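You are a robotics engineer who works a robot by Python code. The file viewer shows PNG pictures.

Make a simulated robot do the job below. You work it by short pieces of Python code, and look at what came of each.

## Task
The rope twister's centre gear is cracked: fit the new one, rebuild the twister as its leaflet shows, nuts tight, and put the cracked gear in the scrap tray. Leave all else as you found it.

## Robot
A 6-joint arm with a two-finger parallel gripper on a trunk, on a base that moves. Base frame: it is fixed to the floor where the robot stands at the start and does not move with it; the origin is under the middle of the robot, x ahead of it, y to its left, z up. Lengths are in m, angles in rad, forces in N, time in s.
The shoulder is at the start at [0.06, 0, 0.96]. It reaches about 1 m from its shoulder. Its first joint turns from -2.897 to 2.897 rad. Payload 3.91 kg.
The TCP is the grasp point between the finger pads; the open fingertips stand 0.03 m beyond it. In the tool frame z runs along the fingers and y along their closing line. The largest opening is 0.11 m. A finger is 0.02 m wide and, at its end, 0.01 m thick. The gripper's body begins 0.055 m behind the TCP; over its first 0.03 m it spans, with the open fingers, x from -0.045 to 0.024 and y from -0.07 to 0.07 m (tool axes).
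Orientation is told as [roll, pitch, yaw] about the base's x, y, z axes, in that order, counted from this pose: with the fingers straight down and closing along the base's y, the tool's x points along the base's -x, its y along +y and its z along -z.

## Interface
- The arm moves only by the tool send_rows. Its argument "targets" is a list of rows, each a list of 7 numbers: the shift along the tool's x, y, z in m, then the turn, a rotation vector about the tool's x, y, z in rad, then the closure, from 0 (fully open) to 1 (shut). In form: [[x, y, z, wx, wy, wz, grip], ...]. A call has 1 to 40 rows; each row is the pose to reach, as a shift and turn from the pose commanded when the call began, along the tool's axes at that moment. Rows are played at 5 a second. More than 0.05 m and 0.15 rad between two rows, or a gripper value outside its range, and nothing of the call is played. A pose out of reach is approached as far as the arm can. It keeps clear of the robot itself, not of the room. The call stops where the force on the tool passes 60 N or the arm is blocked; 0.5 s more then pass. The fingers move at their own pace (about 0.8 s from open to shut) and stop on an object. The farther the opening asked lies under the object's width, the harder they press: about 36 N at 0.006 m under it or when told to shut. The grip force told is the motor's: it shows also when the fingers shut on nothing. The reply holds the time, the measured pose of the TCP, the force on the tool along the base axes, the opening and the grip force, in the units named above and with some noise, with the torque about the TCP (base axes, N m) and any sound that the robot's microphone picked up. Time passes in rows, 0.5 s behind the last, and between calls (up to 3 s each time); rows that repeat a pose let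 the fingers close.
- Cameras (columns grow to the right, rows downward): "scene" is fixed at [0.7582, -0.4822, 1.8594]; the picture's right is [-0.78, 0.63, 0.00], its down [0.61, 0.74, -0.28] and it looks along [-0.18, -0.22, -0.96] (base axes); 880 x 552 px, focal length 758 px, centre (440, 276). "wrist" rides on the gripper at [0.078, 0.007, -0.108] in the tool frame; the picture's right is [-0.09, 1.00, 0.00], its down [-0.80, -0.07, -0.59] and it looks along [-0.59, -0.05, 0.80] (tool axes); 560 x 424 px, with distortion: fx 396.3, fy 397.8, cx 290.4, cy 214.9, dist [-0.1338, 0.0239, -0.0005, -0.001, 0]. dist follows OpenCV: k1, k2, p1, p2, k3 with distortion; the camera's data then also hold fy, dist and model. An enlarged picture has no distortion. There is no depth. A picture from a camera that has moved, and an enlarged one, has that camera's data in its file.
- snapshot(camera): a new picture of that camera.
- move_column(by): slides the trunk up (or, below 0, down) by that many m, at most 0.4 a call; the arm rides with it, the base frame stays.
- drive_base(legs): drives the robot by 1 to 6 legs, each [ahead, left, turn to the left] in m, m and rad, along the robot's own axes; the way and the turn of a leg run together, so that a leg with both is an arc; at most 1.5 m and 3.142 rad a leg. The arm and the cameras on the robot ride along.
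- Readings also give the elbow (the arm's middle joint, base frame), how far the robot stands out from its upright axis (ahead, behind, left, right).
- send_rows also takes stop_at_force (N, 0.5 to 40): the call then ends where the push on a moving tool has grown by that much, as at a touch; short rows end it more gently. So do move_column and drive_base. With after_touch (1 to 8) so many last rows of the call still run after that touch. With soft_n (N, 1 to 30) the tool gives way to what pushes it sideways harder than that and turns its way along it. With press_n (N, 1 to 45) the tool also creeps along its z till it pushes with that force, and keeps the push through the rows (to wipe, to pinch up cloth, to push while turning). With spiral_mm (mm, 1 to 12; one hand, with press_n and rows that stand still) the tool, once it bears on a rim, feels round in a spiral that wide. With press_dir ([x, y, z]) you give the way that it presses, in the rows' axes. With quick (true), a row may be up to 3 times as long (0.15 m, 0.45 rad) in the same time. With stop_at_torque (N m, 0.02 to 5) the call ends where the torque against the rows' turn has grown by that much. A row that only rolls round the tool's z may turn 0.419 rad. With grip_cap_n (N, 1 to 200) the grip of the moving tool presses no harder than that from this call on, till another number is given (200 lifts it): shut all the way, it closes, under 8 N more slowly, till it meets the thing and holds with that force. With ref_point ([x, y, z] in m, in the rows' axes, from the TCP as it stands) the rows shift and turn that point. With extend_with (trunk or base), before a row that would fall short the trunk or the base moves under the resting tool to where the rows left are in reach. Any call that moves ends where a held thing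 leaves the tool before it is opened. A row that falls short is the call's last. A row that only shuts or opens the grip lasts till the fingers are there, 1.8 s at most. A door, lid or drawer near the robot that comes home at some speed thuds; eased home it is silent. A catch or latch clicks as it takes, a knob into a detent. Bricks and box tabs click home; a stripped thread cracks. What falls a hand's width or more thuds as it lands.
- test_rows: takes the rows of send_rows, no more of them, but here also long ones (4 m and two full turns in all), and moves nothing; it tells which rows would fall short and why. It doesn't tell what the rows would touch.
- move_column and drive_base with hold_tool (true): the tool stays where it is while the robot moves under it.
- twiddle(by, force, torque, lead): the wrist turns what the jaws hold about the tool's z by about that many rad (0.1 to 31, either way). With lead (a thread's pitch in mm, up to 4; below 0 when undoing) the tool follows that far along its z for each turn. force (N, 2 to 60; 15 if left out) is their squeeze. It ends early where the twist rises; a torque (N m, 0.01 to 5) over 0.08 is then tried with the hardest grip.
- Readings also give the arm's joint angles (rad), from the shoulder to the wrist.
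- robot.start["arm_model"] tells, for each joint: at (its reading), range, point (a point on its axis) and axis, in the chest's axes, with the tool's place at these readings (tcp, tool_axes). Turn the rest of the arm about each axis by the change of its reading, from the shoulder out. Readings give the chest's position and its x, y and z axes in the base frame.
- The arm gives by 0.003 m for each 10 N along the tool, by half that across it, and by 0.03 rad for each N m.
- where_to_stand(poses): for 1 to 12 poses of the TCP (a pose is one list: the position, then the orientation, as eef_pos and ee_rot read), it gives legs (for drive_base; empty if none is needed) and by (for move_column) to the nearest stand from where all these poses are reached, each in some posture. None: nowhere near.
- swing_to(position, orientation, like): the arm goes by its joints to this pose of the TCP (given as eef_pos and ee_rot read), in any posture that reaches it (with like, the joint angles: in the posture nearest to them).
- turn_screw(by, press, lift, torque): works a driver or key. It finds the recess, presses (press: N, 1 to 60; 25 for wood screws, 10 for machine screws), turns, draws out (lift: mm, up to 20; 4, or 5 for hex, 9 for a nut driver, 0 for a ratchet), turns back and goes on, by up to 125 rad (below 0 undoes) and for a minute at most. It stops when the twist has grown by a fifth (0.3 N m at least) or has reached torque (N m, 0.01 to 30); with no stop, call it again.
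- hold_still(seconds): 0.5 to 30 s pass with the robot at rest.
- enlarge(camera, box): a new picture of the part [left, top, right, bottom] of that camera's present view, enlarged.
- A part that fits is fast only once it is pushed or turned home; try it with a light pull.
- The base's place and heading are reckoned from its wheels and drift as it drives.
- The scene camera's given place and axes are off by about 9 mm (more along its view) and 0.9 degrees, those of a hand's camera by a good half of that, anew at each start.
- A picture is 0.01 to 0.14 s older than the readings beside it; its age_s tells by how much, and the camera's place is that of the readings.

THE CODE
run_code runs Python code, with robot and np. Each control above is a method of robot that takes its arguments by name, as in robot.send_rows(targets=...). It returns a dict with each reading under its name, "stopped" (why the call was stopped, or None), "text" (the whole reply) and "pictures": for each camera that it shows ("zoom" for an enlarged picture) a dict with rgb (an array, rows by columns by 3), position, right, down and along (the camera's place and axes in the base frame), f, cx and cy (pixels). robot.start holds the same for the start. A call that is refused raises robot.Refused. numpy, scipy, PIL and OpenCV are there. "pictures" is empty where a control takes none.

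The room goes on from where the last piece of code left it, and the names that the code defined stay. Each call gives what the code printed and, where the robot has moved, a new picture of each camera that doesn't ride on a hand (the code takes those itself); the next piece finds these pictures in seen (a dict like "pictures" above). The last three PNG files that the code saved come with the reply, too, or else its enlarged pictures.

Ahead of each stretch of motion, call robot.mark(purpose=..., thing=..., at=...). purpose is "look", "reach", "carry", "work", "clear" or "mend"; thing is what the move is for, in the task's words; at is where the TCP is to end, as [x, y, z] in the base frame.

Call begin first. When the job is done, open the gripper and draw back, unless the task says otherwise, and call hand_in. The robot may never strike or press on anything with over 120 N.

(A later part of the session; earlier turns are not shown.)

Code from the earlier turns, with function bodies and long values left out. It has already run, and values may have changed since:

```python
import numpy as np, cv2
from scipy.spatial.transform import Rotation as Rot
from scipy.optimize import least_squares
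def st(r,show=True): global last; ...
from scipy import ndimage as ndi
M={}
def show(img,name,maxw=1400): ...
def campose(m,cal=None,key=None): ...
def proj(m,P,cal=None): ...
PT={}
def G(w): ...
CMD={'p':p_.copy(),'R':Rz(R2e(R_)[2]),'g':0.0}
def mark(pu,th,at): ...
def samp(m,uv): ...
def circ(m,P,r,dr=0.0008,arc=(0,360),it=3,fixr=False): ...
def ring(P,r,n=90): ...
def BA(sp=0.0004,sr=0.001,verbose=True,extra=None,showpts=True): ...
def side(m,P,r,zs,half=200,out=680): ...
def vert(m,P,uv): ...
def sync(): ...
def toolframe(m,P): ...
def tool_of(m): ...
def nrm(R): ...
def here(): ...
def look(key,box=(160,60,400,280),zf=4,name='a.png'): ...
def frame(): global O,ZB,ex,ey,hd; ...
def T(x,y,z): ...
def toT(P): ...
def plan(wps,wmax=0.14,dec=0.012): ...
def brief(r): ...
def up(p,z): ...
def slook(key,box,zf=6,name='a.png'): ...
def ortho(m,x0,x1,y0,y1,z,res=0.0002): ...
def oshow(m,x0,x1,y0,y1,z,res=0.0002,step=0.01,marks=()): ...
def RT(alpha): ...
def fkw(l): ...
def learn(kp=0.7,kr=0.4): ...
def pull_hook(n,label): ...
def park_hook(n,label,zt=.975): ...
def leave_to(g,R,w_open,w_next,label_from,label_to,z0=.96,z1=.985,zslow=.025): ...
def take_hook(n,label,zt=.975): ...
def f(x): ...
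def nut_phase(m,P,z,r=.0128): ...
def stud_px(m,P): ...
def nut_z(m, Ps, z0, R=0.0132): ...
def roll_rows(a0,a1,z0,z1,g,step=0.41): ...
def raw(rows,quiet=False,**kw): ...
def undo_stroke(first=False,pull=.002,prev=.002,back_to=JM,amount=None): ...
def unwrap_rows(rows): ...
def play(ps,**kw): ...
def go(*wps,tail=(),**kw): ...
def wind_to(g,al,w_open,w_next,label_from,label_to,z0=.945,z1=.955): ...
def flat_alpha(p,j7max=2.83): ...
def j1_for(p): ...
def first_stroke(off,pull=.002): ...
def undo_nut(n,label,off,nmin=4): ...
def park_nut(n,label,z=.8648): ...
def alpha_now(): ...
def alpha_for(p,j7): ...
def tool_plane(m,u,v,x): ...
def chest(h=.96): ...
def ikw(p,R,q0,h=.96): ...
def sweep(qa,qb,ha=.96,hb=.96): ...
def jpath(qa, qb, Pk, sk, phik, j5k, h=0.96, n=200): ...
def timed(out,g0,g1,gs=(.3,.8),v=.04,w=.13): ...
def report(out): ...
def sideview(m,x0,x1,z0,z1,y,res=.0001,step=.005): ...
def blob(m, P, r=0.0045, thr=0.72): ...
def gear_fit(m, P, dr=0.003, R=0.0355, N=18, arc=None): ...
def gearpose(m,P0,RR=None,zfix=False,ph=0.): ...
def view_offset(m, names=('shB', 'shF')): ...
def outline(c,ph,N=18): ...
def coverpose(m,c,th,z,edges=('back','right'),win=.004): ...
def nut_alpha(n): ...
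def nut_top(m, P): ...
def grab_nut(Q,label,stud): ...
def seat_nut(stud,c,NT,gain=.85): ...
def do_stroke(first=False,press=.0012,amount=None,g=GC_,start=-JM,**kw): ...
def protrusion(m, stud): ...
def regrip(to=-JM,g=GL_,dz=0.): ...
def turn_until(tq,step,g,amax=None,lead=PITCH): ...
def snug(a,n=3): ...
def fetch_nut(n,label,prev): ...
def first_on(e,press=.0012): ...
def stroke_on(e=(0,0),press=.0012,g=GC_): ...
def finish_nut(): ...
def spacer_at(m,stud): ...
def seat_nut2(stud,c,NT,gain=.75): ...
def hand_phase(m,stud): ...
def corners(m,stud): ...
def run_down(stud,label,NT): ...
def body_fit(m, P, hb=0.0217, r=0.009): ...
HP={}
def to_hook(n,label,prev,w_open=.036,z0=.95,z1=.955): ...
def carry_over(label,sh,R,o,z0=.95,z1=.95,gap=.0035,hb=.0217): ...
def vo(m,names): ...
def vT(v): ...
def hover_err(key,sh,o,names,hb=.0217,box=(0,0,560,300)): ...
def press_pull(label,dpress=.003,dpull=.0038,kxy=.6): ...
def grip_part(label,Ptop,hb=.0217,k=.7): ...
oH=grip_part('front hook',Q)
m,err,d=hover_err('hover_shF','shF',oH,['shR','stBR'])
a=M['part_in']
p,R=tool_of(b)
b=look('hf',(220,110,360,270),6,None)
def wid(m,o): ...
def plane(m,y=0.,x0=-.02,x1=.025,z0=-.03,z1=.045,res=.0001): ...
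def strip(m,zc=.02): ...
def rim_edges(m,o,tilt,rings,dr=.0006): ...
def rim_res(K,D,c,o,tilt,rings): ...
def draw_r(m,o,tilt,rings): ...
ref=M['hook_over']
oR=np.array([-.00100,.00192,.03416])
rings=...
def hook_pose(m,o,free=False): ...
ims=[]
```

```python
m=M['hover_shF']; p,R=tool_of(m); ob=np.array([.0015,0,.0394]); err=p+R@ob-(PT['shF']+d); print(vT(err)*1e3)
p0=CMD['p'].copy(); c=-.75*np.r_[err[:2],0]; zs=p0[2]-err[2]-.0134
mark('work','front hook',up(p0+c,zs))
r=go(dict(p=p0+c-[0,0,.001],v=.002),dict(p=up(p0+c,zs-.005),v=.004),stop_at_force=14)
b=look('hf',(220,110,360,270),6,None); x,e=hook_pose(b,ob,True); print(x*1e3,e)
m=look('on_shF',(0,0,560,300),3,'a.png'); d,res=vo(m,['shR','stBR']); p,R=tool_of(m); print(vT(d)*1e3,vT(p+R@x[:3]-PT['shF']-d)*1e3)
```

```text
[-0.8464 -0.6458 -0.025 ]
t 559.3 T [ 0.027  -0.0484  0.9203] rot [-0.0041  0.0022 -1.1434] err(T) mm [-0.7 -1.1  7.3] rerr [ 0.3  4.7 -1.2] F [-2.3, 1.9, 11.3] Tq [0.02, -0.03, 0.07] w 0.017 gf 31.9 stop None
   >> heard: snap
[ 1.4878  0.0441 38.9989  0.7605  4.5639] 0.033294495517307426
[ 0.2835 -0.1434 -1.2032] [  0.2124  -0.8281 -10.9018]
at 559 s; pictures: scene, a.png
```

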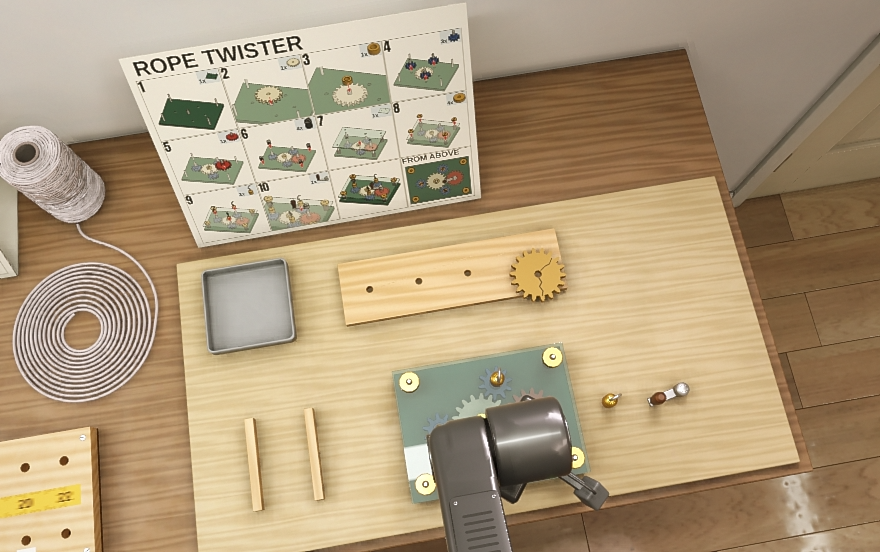

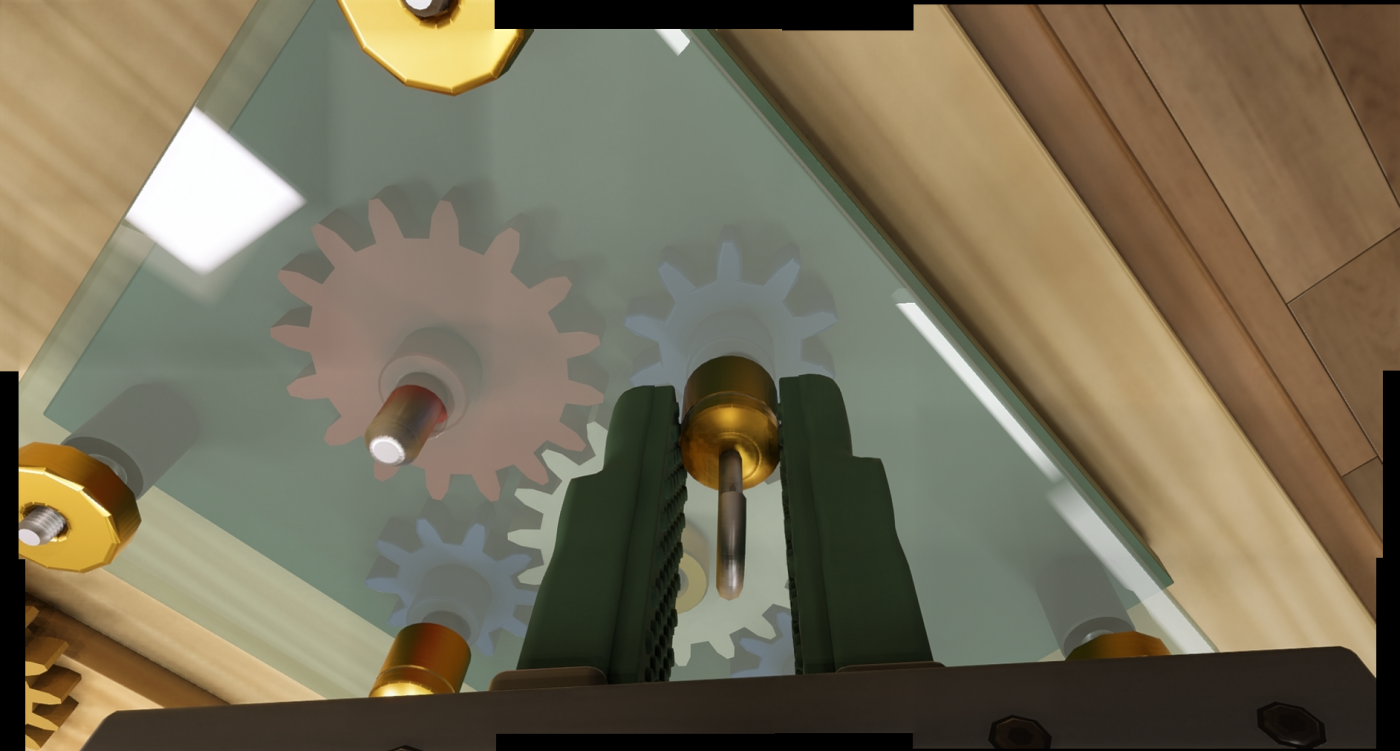

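```python
z1=press_pull('front hook',dpress=0,dpull=.003)
b=look('hf',(220,110,360,270),6); x,e=hook_pose(b,ob,True); print(x*1e3,e)
```

```text
t 560.2 T [ 0.0269 -0.0477  0.9228] rot [-0.0026  0.0035 -1.1452] err(T) mm [-0.4  0.3 -0.4] rerr [ 2.1  3.8 -3. ] F [0.8, 2.1, -7.5] Tq [0.02, -0.02, -0.03] w 0.017 gf 32.0 stop None
rise mm 2.5510724647811456
[ 1.3156  0.0759 39.042  -0.8914 -4.6776] 0.01872830880282096
at 560 s; pictures: scene, a.png
```

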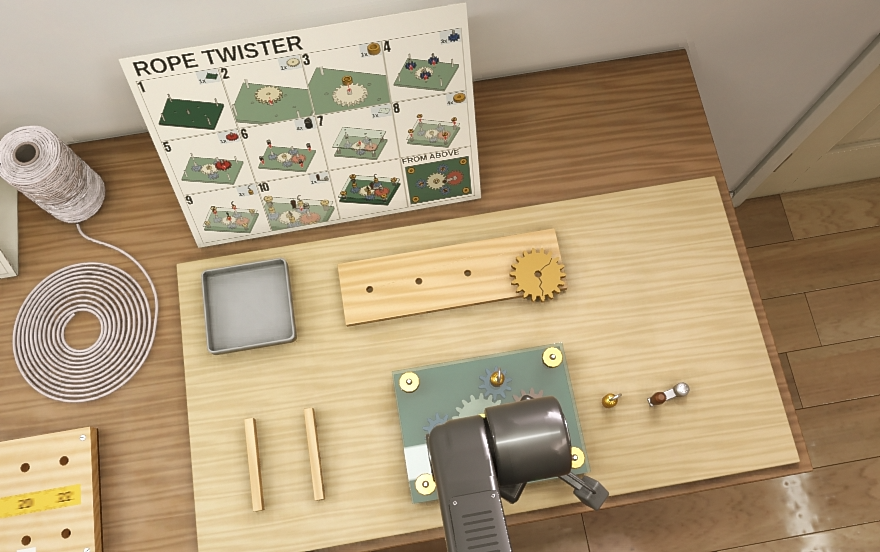

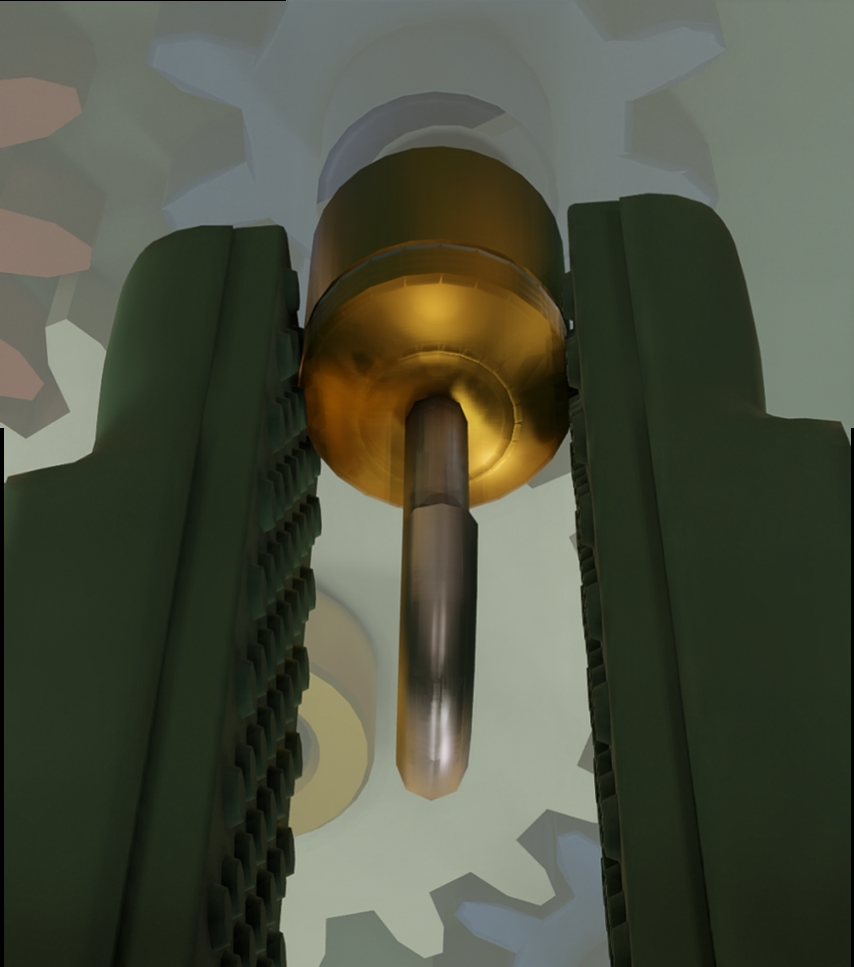

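```python
for k in ['hover_shF','on_shF','pulled']:
    m=M[k]; p,R=tool_of(m); 
    print(k,p[2],[vT(blob(m,PT[n],r=.0045 if n[:2]=='sh' else .0035)[0]-PT[n])*1e3 for n in ['shR','stBR']], vT(vo(m,['shR','stBR'])[0])*1e3)
def bb(m,P,w=150,h=150):
    u=proj(m,P); return cv2.resize(m['rgb'][max(int(u[1]-h),0):int(u[1]+h),int(u[0]-w):int(u[0]+w)],None,fx=2.5,fy=2.5,interpolation=cv2.INTER_CUBIC)
show(np.hstack([bb(M[k],up(PT['shF'],.875)) for k in ['on_shF','pulled']]),'a.png',1600)
```

```text
hover_shF 0.9322350360051221 [array([ 0.3044, -0.182 ,  0.    ]), array([ 0.1628, -0.3865,  0.    ])] [ 0.2489  0.1674 -0.4982]
on_shF 0.9202540636454732 [array([ 0.4507, -1.0711,  0.    ]), array([ 0.0591, -1.5765,  0.    ])] [ 0.2835 -0.1434 -1.2032]
pulled 0.9228051361102544 [array([0.4024, 1.2054, 0.    ]), array([0.6028, 1.7002, 0.    ])] [0.476  0.5641 0.8982]
at 560 s; pictures: a.png
```

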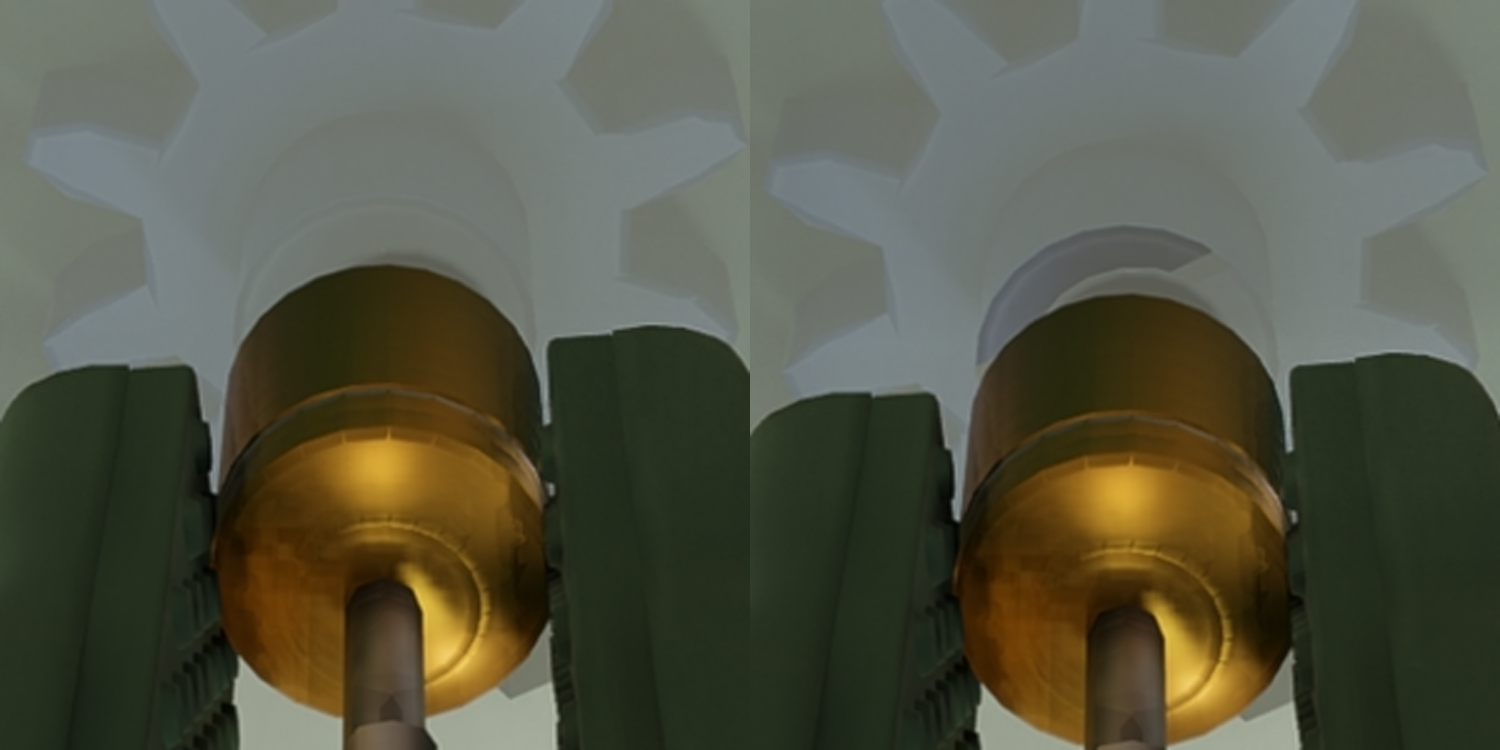

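```python
Q=to_hook('hkL','left hook','front hook',w_open=.034,z0=.99,z1=.975); print(vT(Q-HP['hkL'])*1e3)
```

```text
t 561.2 T [ 0.0269 -0.0482  0.9214] rot [-0.0021  0.004  -1.1453] err(T) mm [-0.3 -0.3 -1.6] rerr [ 2.8  3.6 -3.1] F [0.0, 0.3, -0.9] Tq [-0.03, 0.01, 0.03] w 0.0338 gf 0.0 stop None
   >> mean force: [-0.46, 0.18, -0.2]
   >> heard: pop
t 564.7 T [0.1774 0.0013 0.8691] rot [-0.0037 -0.0012 -0.1958] err(T) mm [1.1 0.5 2.3] rerr [-3.9 -0.5  3.9] F [-0.3, 0.4, 0.8] Tq [0.02, -0.03, 0.0] w 0.0338 gf 0.1 stop None
hook [0.1772 0.0004 0.8544] 0.05439221656164005 [-0.391   0.8243 14.6541]
[ 0.9374 -0.3721  0.    ]
at 565 s; pictures: scene, a.png
```

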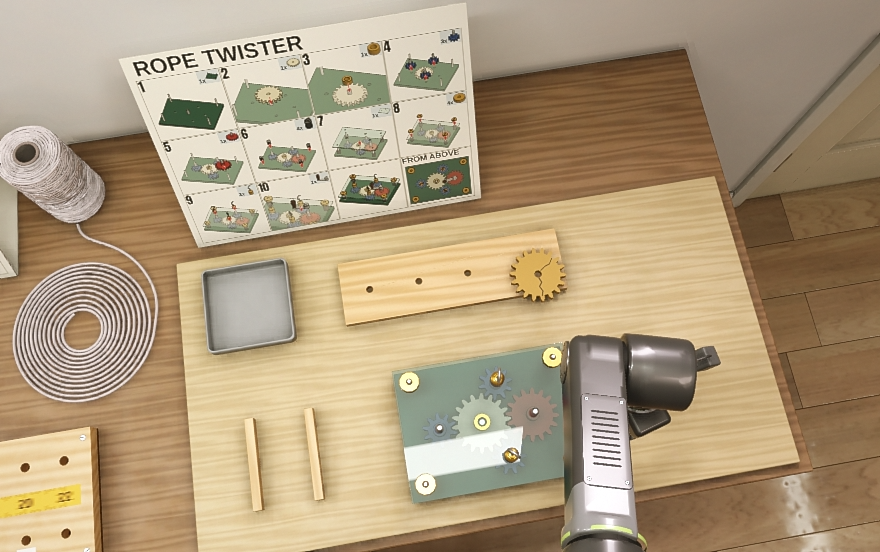

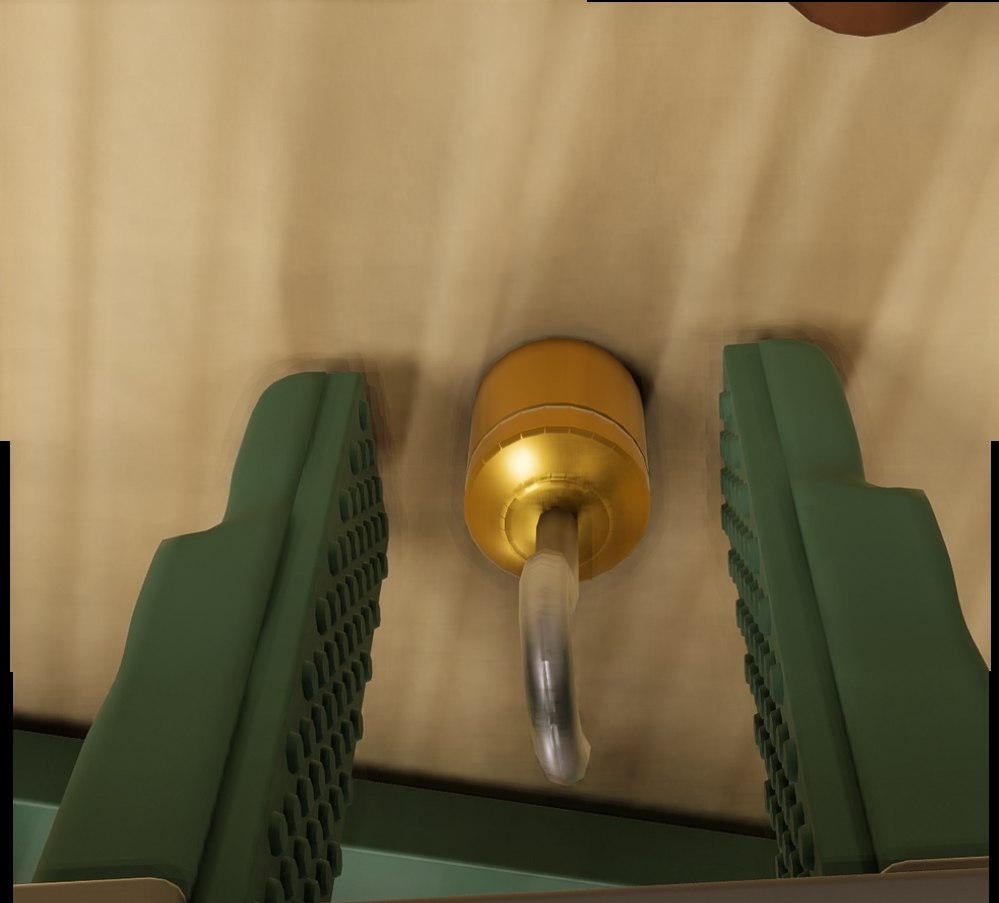

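```python
CMD_z=CMD['p'][2]
def grip_part(label,Ptop,hb=.0217,k=.6,dz=0.):
    p,R=here(); c=k*np.r_[(Ptop-p)[:2],0]+[0,0,dz]; g=CMD['p']+(c if np.linalg.norm(c)>.0005 else 0)
    mark('reach',label,g)
    play(([(g,CMD['R'],G(.028))] if np.linalg.norm(c)>.0005 else [])+[(g,CMD['R'],G(.008))])
    m=look('part_in'); Q,e=body_fit(m,Ptop,hb); o=toolframe(m,Q); print('in hand',o*1e3,e); learn(.5,0); return o
oH=grip_part('left hook',Q,dz=-.0015); print(last['width'],last['stopped'])
if .015<last['width']<.019 and np.hypot(*oH[:2])<.002 and not last['stopped']:
    g=carry_over('left hook','shL',RT(195),oH,z0=.975,z1=.975,gap=.006)
    m=look('hover_shL',(0,0,560,330),3); print(toT(g),toT(here()[0]))
    b=look('hf',(220,110,360,270),6,'b.png'); x,e=hook_pose(b,oH+[0,0,.0217],True); print(x*1e3,e)
```

```text
t 565.4 T [0.1772 0.0014 0.8681] rot [-0.0039 -0.001  -0.1957] err(T) mm [1.1 1.1 2.8] rerr [-4.  -0.2  4. ] F [0.6, -0.6, 1.8] Tq [-0.03, -0.01, 0.01] w 0.0169 gf 33.2 stop None
in hand [-0.6343 -0.0347 13.7164] 0.040939816489221126
0.0169 None
t 568.7 T [-0.0561 -0.0015  0.9345] rot [-0.005  -0.0012 -0.1972] err(T) mm [-0.8 -1.7 -0.4] rerr [-5.2 -0.2  2.5] F [-0.2, -0.4, 0.2] Tq [-0.03, -0.01, 0.0] w 0.0169 gf 33.4 stop None
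[-0.0554  0.0002  0.9348] [-0.0561 -0.0015  0.9345]
[  0.5587   0.1608  32.941   -2.925  -27.4611] 0.032472475956340716
at 569 s; pictures: scene, a.png, b.png
```

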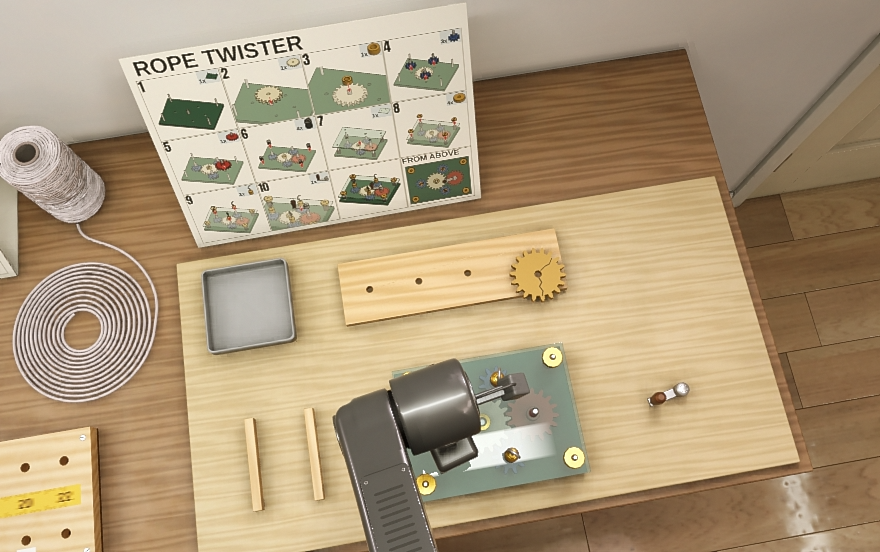

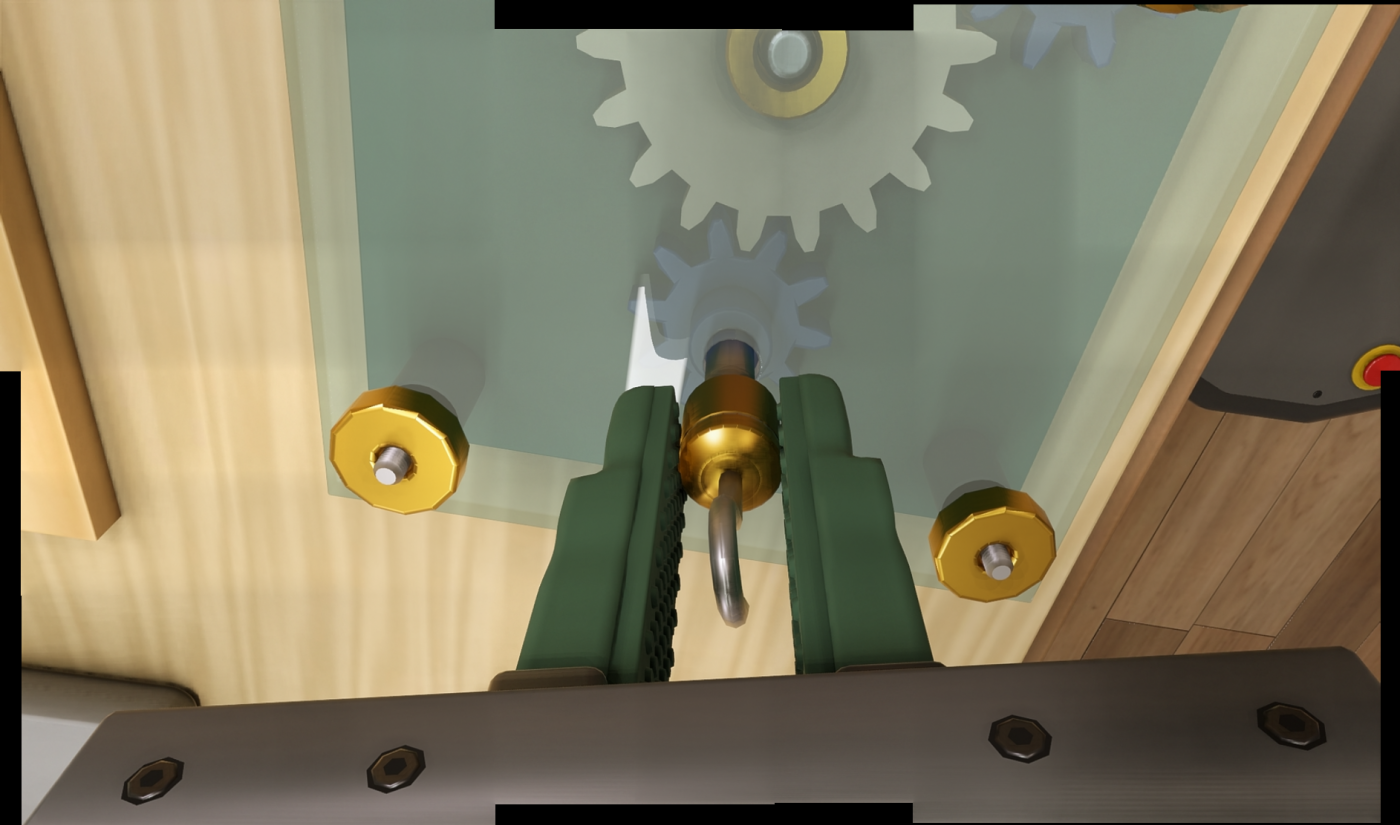

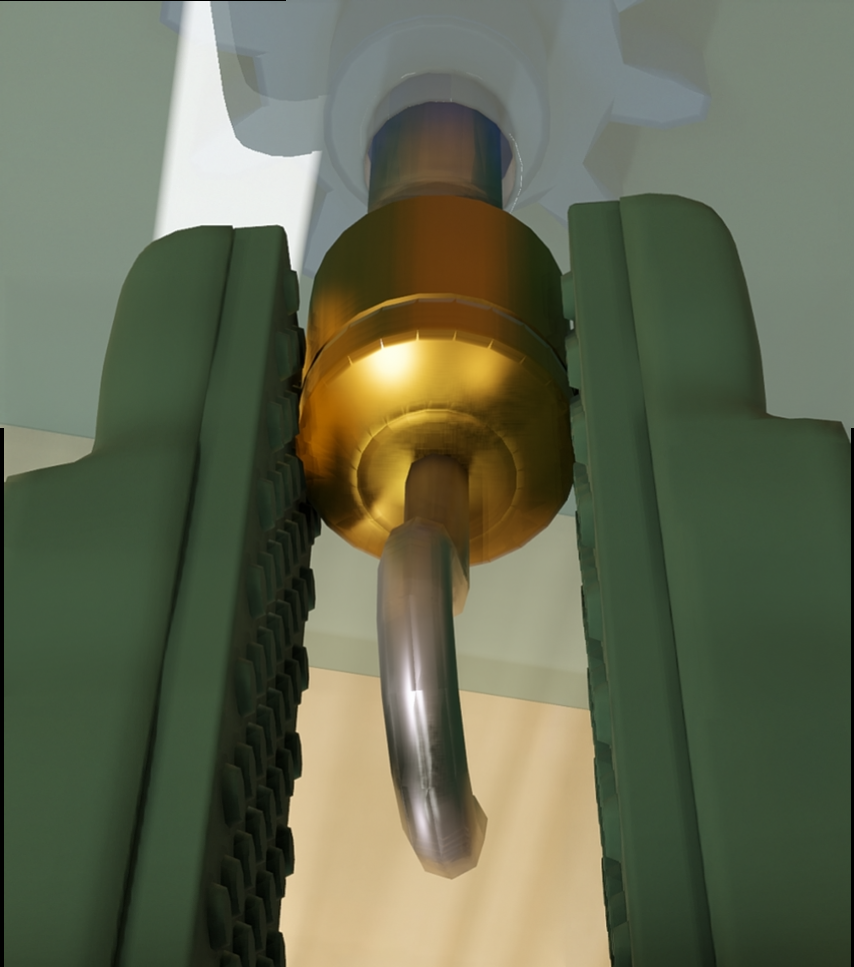

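```python
def bf(m,o):
    p,R=tool_of(m); Qq,e=body_fit(m,p+R@o); return toolframe(m,Qq)*1e3
print(bf(M['part_in'],oH),bf(M['hf'],oH),hook_pose(M['part_in'],oH+[0,0,.0217],True)[0]*1e3,hook_pose(M['hook_over'],np.array([-.0004,.0008,.0363]),True)[0]*1e3)
m=M['hover_shL']; p,R=tool_of(m)
for n in ['stBL','stFL']: print(n,vT(blob(m,PT[n],r=.0035)[0]-PT[n])*1e3, blob(m,PT[n],r=.0035)[1])
d,res=vo(m,['stBL','stFL']); print(vT(d)*1e3,res)
for ob in ([.0,.0001,.0340],[.00056,.00016,.03294],[-.0006,0,.0354]):
    print(ob,vT(p+R@np.array(ob)-PT['shL']-d)*1e3)
```

```text
[-0.6325 -0.0346 13.7164] [-0.6501 -0.0681 13.7166] [-0.0658  0.0981 34.5216 -6.5465 -0.4446] [-0.3992  0.8986 36.7392 -4.8831  1.9362]
stBL [ 0.7291 -0.8522  0.    ] 0.0019101379715564268
stFL [ 0.7522 -0.5569  0.    ] 0.0019423614303196457
[ 0.4985 -0.736  -0.3384] [ 0.0091 -0.0578 -0.0097  0.062 ]
[0.0, 0.0001, 0.034] [-0.6935 -0.7277  7.4034]
[0.00056, 0.00016, 0.03294] [-0.1346 -0.6441  8.4624]
[-0.0006, 0, 0.0354] [-1.3022 -0.7815  6.0046]
at 569 s; pictures: none, as the robot has not moved
```

```python
ob=np.array([0,.0001,.034]); err=p+R@ob-PT['shL']-d
p0=CMD['p'].copy(); c=-.7*np.r_[err[:2],0]; zs=p0[2]-err[2]-.0134
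mark('work','left hook',up(p0+c,zs))
r=go(dict(p=p0+c-[0,0,.005],v=.004),dict(p=up(p0+c,zs-.005),v=.004),stop_at_force=14)
b=look('hf',(220,110,360,270),6,None); x,e=hook_pose(b,ob,True); print(x*1e3,e)
m=look('on_shL',(0,0,560,330),3,'a.png'); d,res=vo(m,['stBL','stFL']); p,R=tool_of(m); print(vT(d)*1e3,vT(p+R@x[:3]-PT['shL']-d)*1e3)
print(robot.hold_still.__doc__ if False else '', last['force'] if 'force' in last else last.keys())
```

```text
t 570.9 T [-0.0557 -0.0013  0.9147] rot [-0.0019  0.0003 -0.1965] err(T) mm [-0.8 -1.9  5.7] rerr [-1.8  0.6  3.2] F [-0.9, -0.2, -0.1] Tq [0.0, 0.03, -0.03] w 0.0169 gf 33.1 stop stopped in row 7: the force on the tool changed by as much as was asked; the commanded pose now lies on the row's line, as far along as the tool got
   >> heard: snap
   >> stopped in row 7: the force on the tool changed by as much as was asked; the commanded pose now lies on the row's line, as far along as the tool got
[  0.5026   0.1779  33.0159  -4.6476 -28.1105] 0.017250760237662657
[-0.0549 -0.5687 -1.5401] [  0.8868  -0.7124 -10.201 ]
 [-0.9, -0.2, -0.1]
at 571 s; pictures: scene, a.png
```

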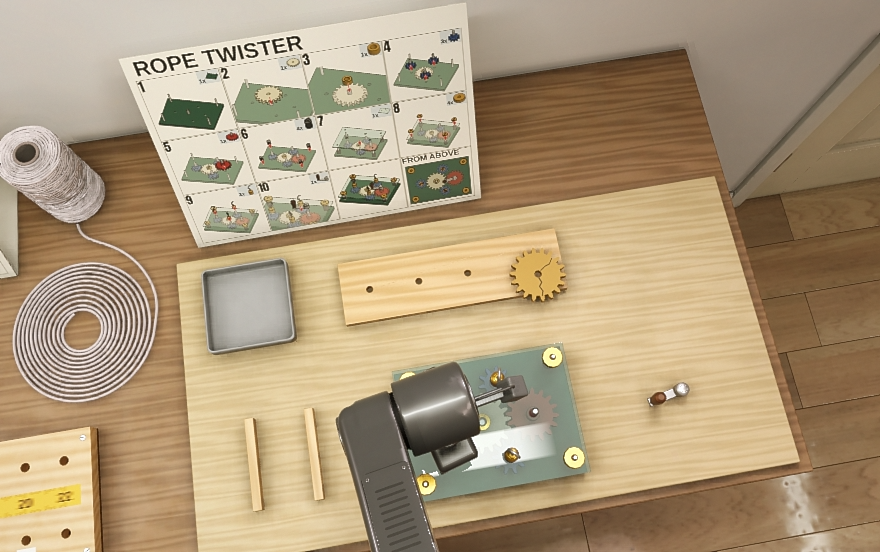

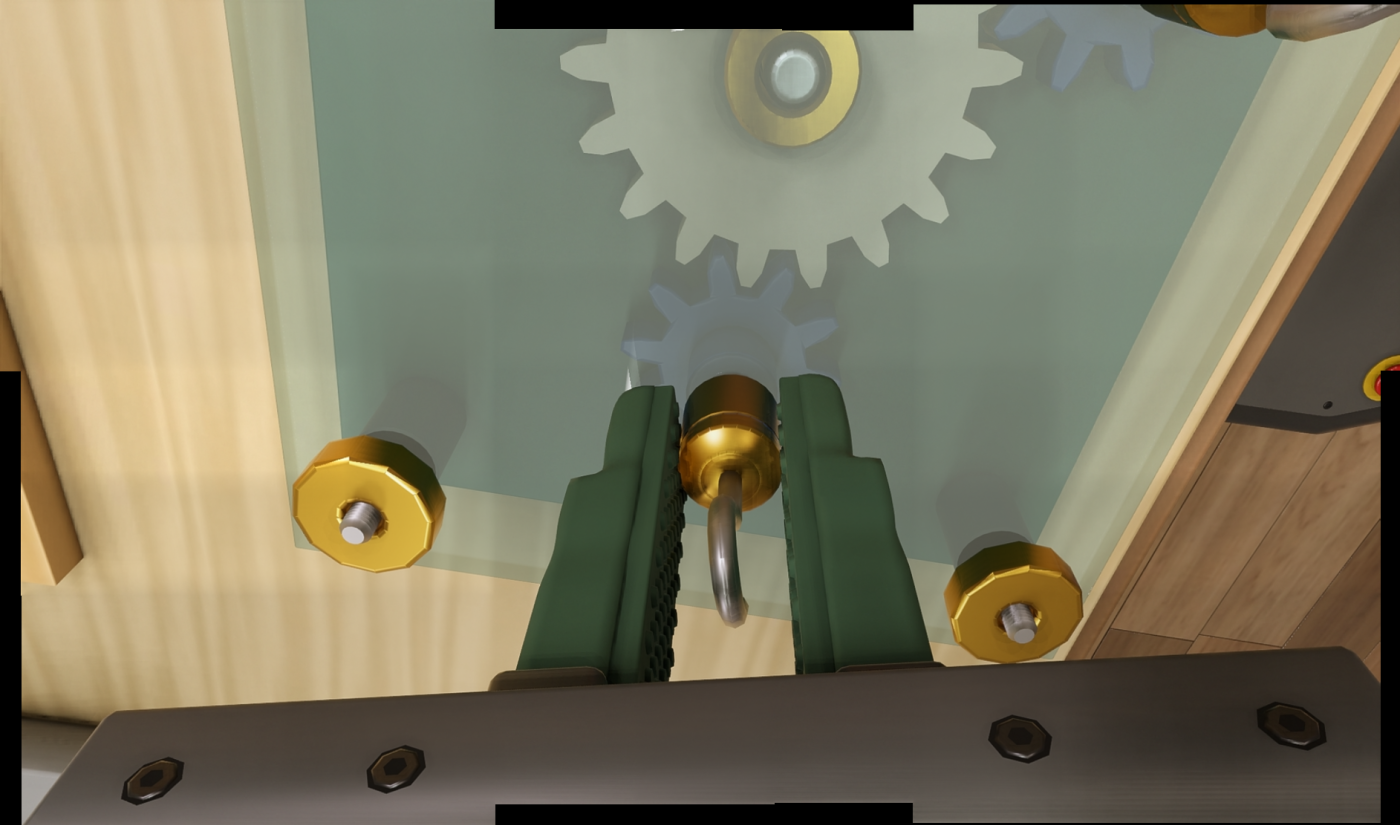

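```python
def light_pull(label,n=9,step=.0006,f=2.5):
    z=here()[0][2]; mark('work',label,CMD['p']); p0=CMD['p'].copy()
    r=play([(p0+[0,0,step*(i+1)],CMD['R'],CMD['g']) for i in range(n)],stop_at_force=f)
    print('rise mm',(here()[0][2]-z)*1e3); return r
r=light_pull('left hook')
m=look('pulled',(0,0,560,330),3,None); d,res=vo(m,['stBL','stFL']); p,R=tool_of(m); print(vT(d)*1e3,vT(p+R@x[:3]-PT['shL']-d)*1e3)
show(np.hstack([bb(M[k],up(PT['shL'],.875)) for k in ['on_shL','pulled']]),'a.png',1600)
```

```text
t 572.0 T [-0.0558 -0.0013  0.9157] rot [-0.0077  0.001  -0.1964] err(T) mm [-0.8 -1.9 -4.4] rerr [-7.4  2.5  3.3] F [0.8, -0.8, -0.3] Tq [-0.04, 0.02, -0.02] w 0.0169 gf 33.3 stop stopped in row 3: the force on the tool changed by as much as was asked; the commanded pose now lies on the row's line, as far along as the tool got
   >> stopped in row 3: the force on the tool changed by as much as was asked; the commanded pose now lies on the row's line, as far along as the tool got
rise mm 1.073000675385849
[-0.3949 -0.1071 -0.8799] [ 1.0551 -1.0276 -9.788 ]
at 572 s; pictures: scene, a.png
```

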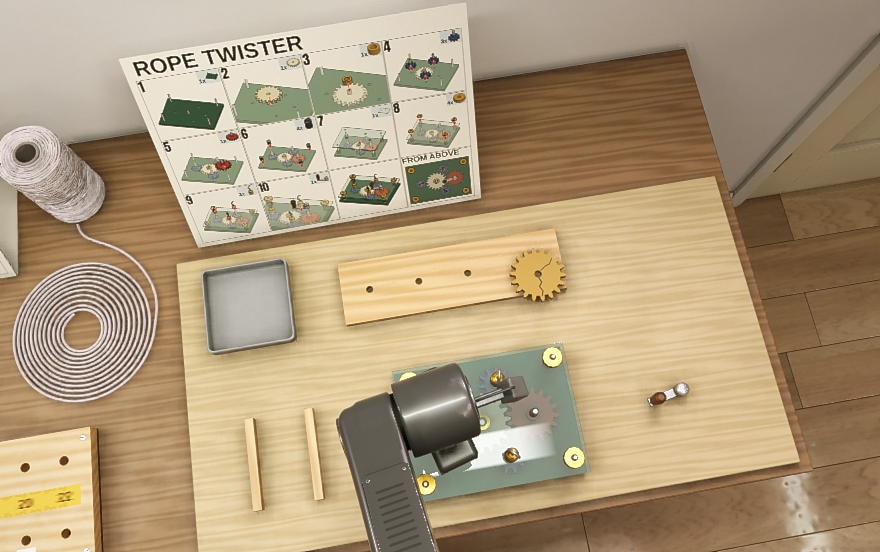

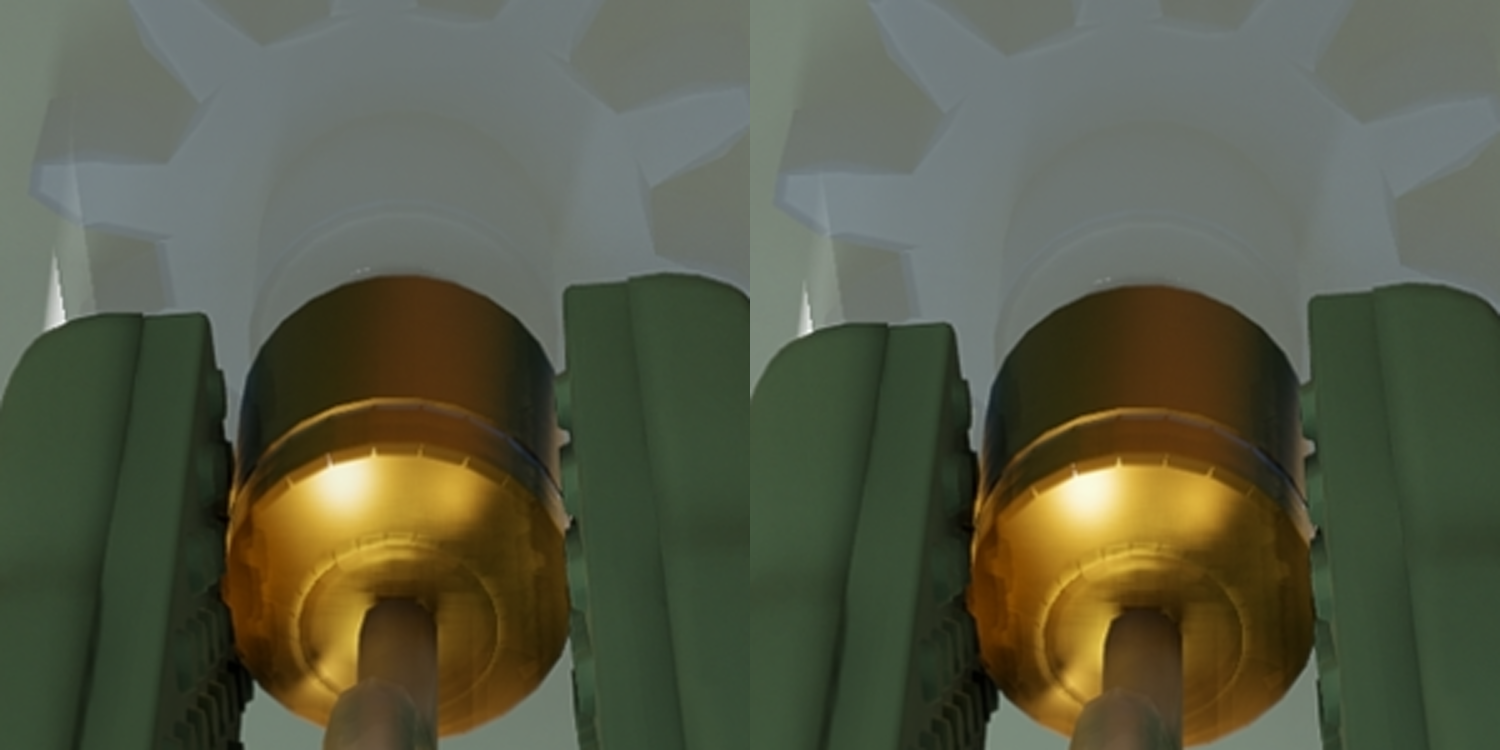

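```python
s=robot.snapshot(camera='wrist'); print({k:v for k,v in s.items() if k!='pictures'})
p0=CMD['p'].copy(); mark('clear','left hook',p0); r=play([(p0,CMD['R'],G(.034))]); learn(.4,.5)
if 'pop' not in r['text']:
    g=up(PT['shF'],.9150); p0=CMD['p'].copy(); mark('mend','front hook',g)
    go(dict(p=up(p0,.985),v=.035,r=.015),dict(p=up(g,.985),R=RT(160),r=.015),dict(p=g+[0,0,.025],v=.03),dict(p=g,v=.012))
    m=look('F_again',(0,0,560,330),3,'a.png'); b=look('hf',(220,110,360,270),6,'b.png')
    p,R=tool_of(b); x,e=hook_pose(b,R.T@(up(PT['shF'],.8805)-p),True); print(x*1e3,e)
    d,res=vo(m,['shR','stFR']); print(vT(d)*1e3,res,vT(p+R@x[:3]-PT['shF']-d)*1e3)
```

```text
{'stopped': None, 'text': 'taken', 'taken': ''}
t 572.8 T [-0.0548 -0.0008  0.9154] rot [-0.0068  0.0009 -0.1965] err(T) mm [ 0.2 -1.4 -0.3] rerr [-6.5  2.2  3.2] F [-0.3, -0.9, 0.0] Tq [0.01, -0.02, -0.01] w 0.0336 gf 0.0 stop None
   >> mean force: [0.17, -0.3, -0.37]
t 575.6 T [ 0.0279 -0.051   0.9153] rot [-0.0013 -0.0024 -0.8044] err(T) mm [ 0.1 -2.6  0.3] rerr [-2.6 -0.7  6.2] F [-0.1, 0.1, -1.1] Tq [-0.04, -0.01, -0.02] w 0.0336 gf 0.1 stop None
[-0.2279 -1.3929 32.9768 -3.908  -5.9748] 0.03217309013994925
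Traceback (most recent call last):
  File "code121", line 8, in <module>
    d,res=vo(m,['shR','stFR']); print(vT(d)*1e3,res,vT(p+R@x[:3]-PT['shF']-d)*1e3)
          ~~^^^^^^^^^^^^^^^^^^
  File "code105", line 2, in vo
    uv=[proj(m,blob(m,PT[n],r=.0045 if n[:2]=='sh' else .0035)[0]) for n in names]
               ~~~~^^^^^^^^^^^^^^^^^^^^^^^^^^^^^^^^^^^^^^^^^^^
  File "code54", line 6, in blob
    I=ndi.gaussian_filter(I,2); lo_,hi_=np.percentile(I,[25,90]); lab,n=ndi.label(I>lo_+thr*(hi_-lo_)); k=np.argmax(np.bincount(lab.ravel())[1:])+1
                                                                                                          ~~~~~~~~~^^^^^^^^^^^^^^^^^^^^^^^^^^^^^^
ValueError: attempt to get argmax of an empty sequence
at 576 s; pictures: scene, a.png, b.png
```

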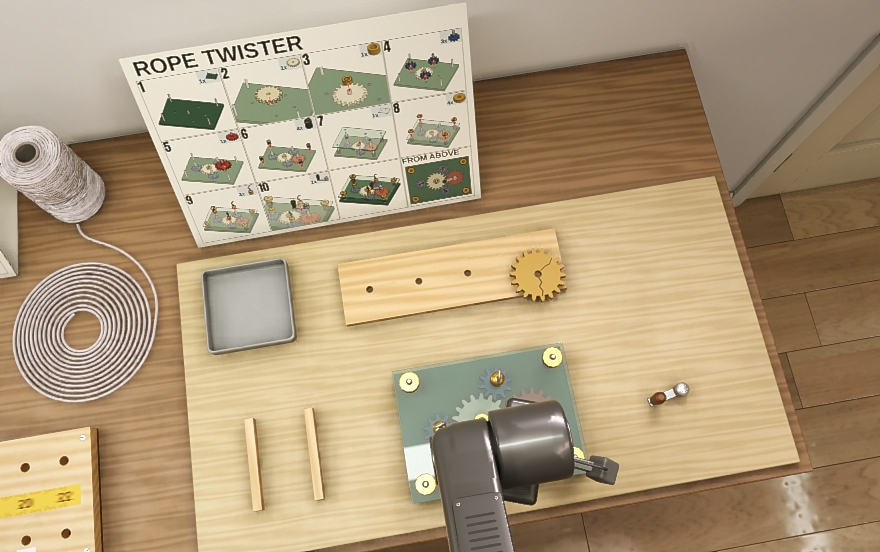

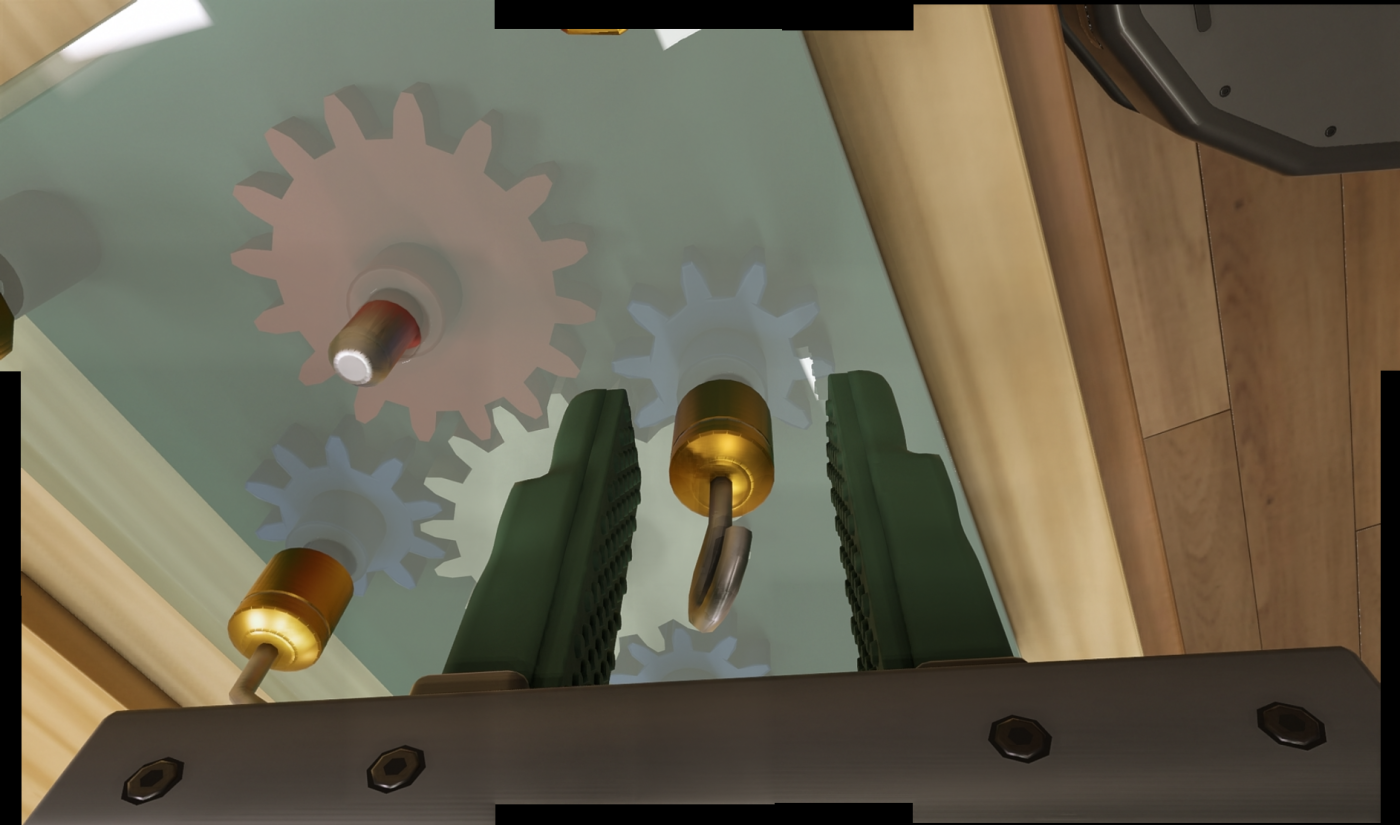

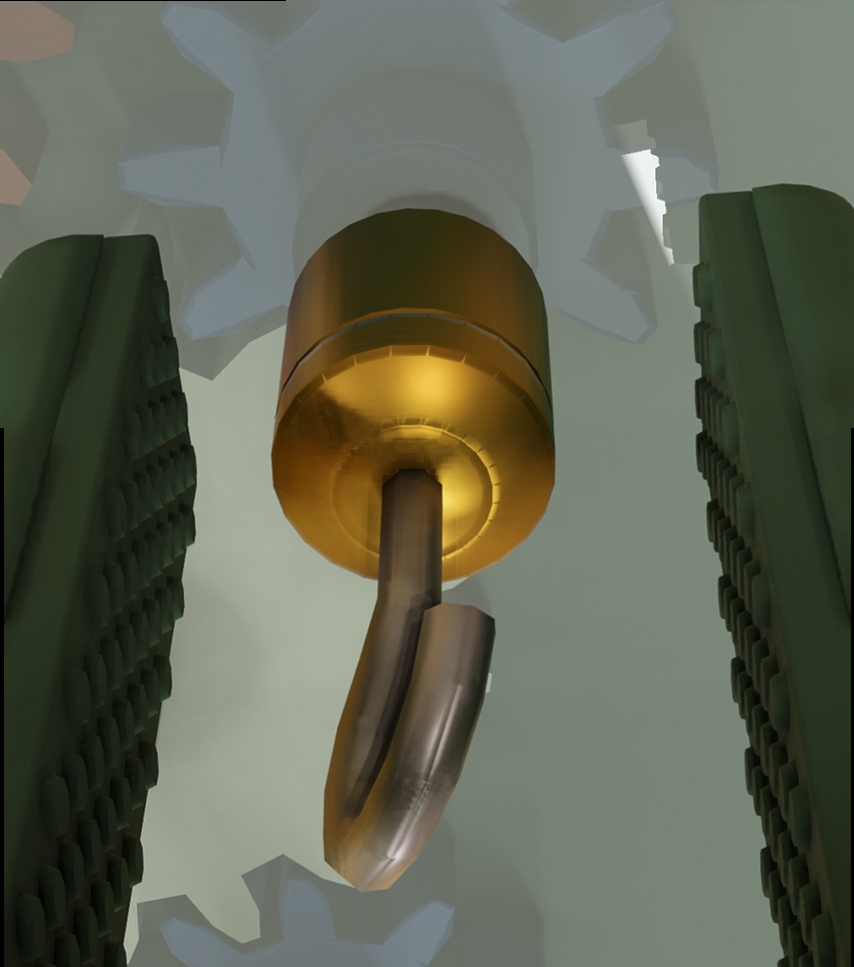

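```python
p,R=here(); g=CMD['p']+.65*(R@np.array([x[0],x[1],0])); mark('mend','front hook',g)
r=play([(g,CMD['R'],G(.028)),(g,CMD['R'],G(.008))])
if not r['stopped']:
    p0=CMD['p'].copy()
    r=go(dict(p=p0-[0,0,.011],v=.003),stop_at_force=13); print(r['text'][-200:])
    b=look('hf',(220,110,360,270),6,'b.png')
```

```text
t 576.6 T [ 0.0279 -0.05    0.9163] rot [-0.0004 -0.0021 -0.8044] err(T) mm [-0.1 -2.6  1.3] rerr [-1.8 -1.1  6.2] F [0.3, -0.1, -0.1] Tq [0.0, -0.02, -0.02] w 0.0169 gf 32.4 stop None
t 577.9 T [ 0.0288 -0.0486  0.9151] rot [ 0.      0.0017 -0.8066] err(T) mm [ 0.8 -1.1 11.1] rerr [1.2 1.1 4. ] F [-1.8, 2.3, 2.4] Tq [0.1, 0.03, 0.04] w 0.0169 gf 32.1 stop stopped in row 4: the force on the tool changed by as much as was asked; the commanded pose now lies on the row's line, as far along as the tool got
   >> heard: snap
   >> stopped in row 4: the force on the tool changed by as much as was asked; the commanded pose now lies on the row's line, as far along as the tool got
4056, 0.0004], [-0.0006, -0.0005, 1.0]]
heard: snap
stopped in row 4: the force on the tool changed by as much as was asked; the commanded pose now lies on the row's line, as far along as the tool got
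at 578 s; pictures: scene, b.png
```

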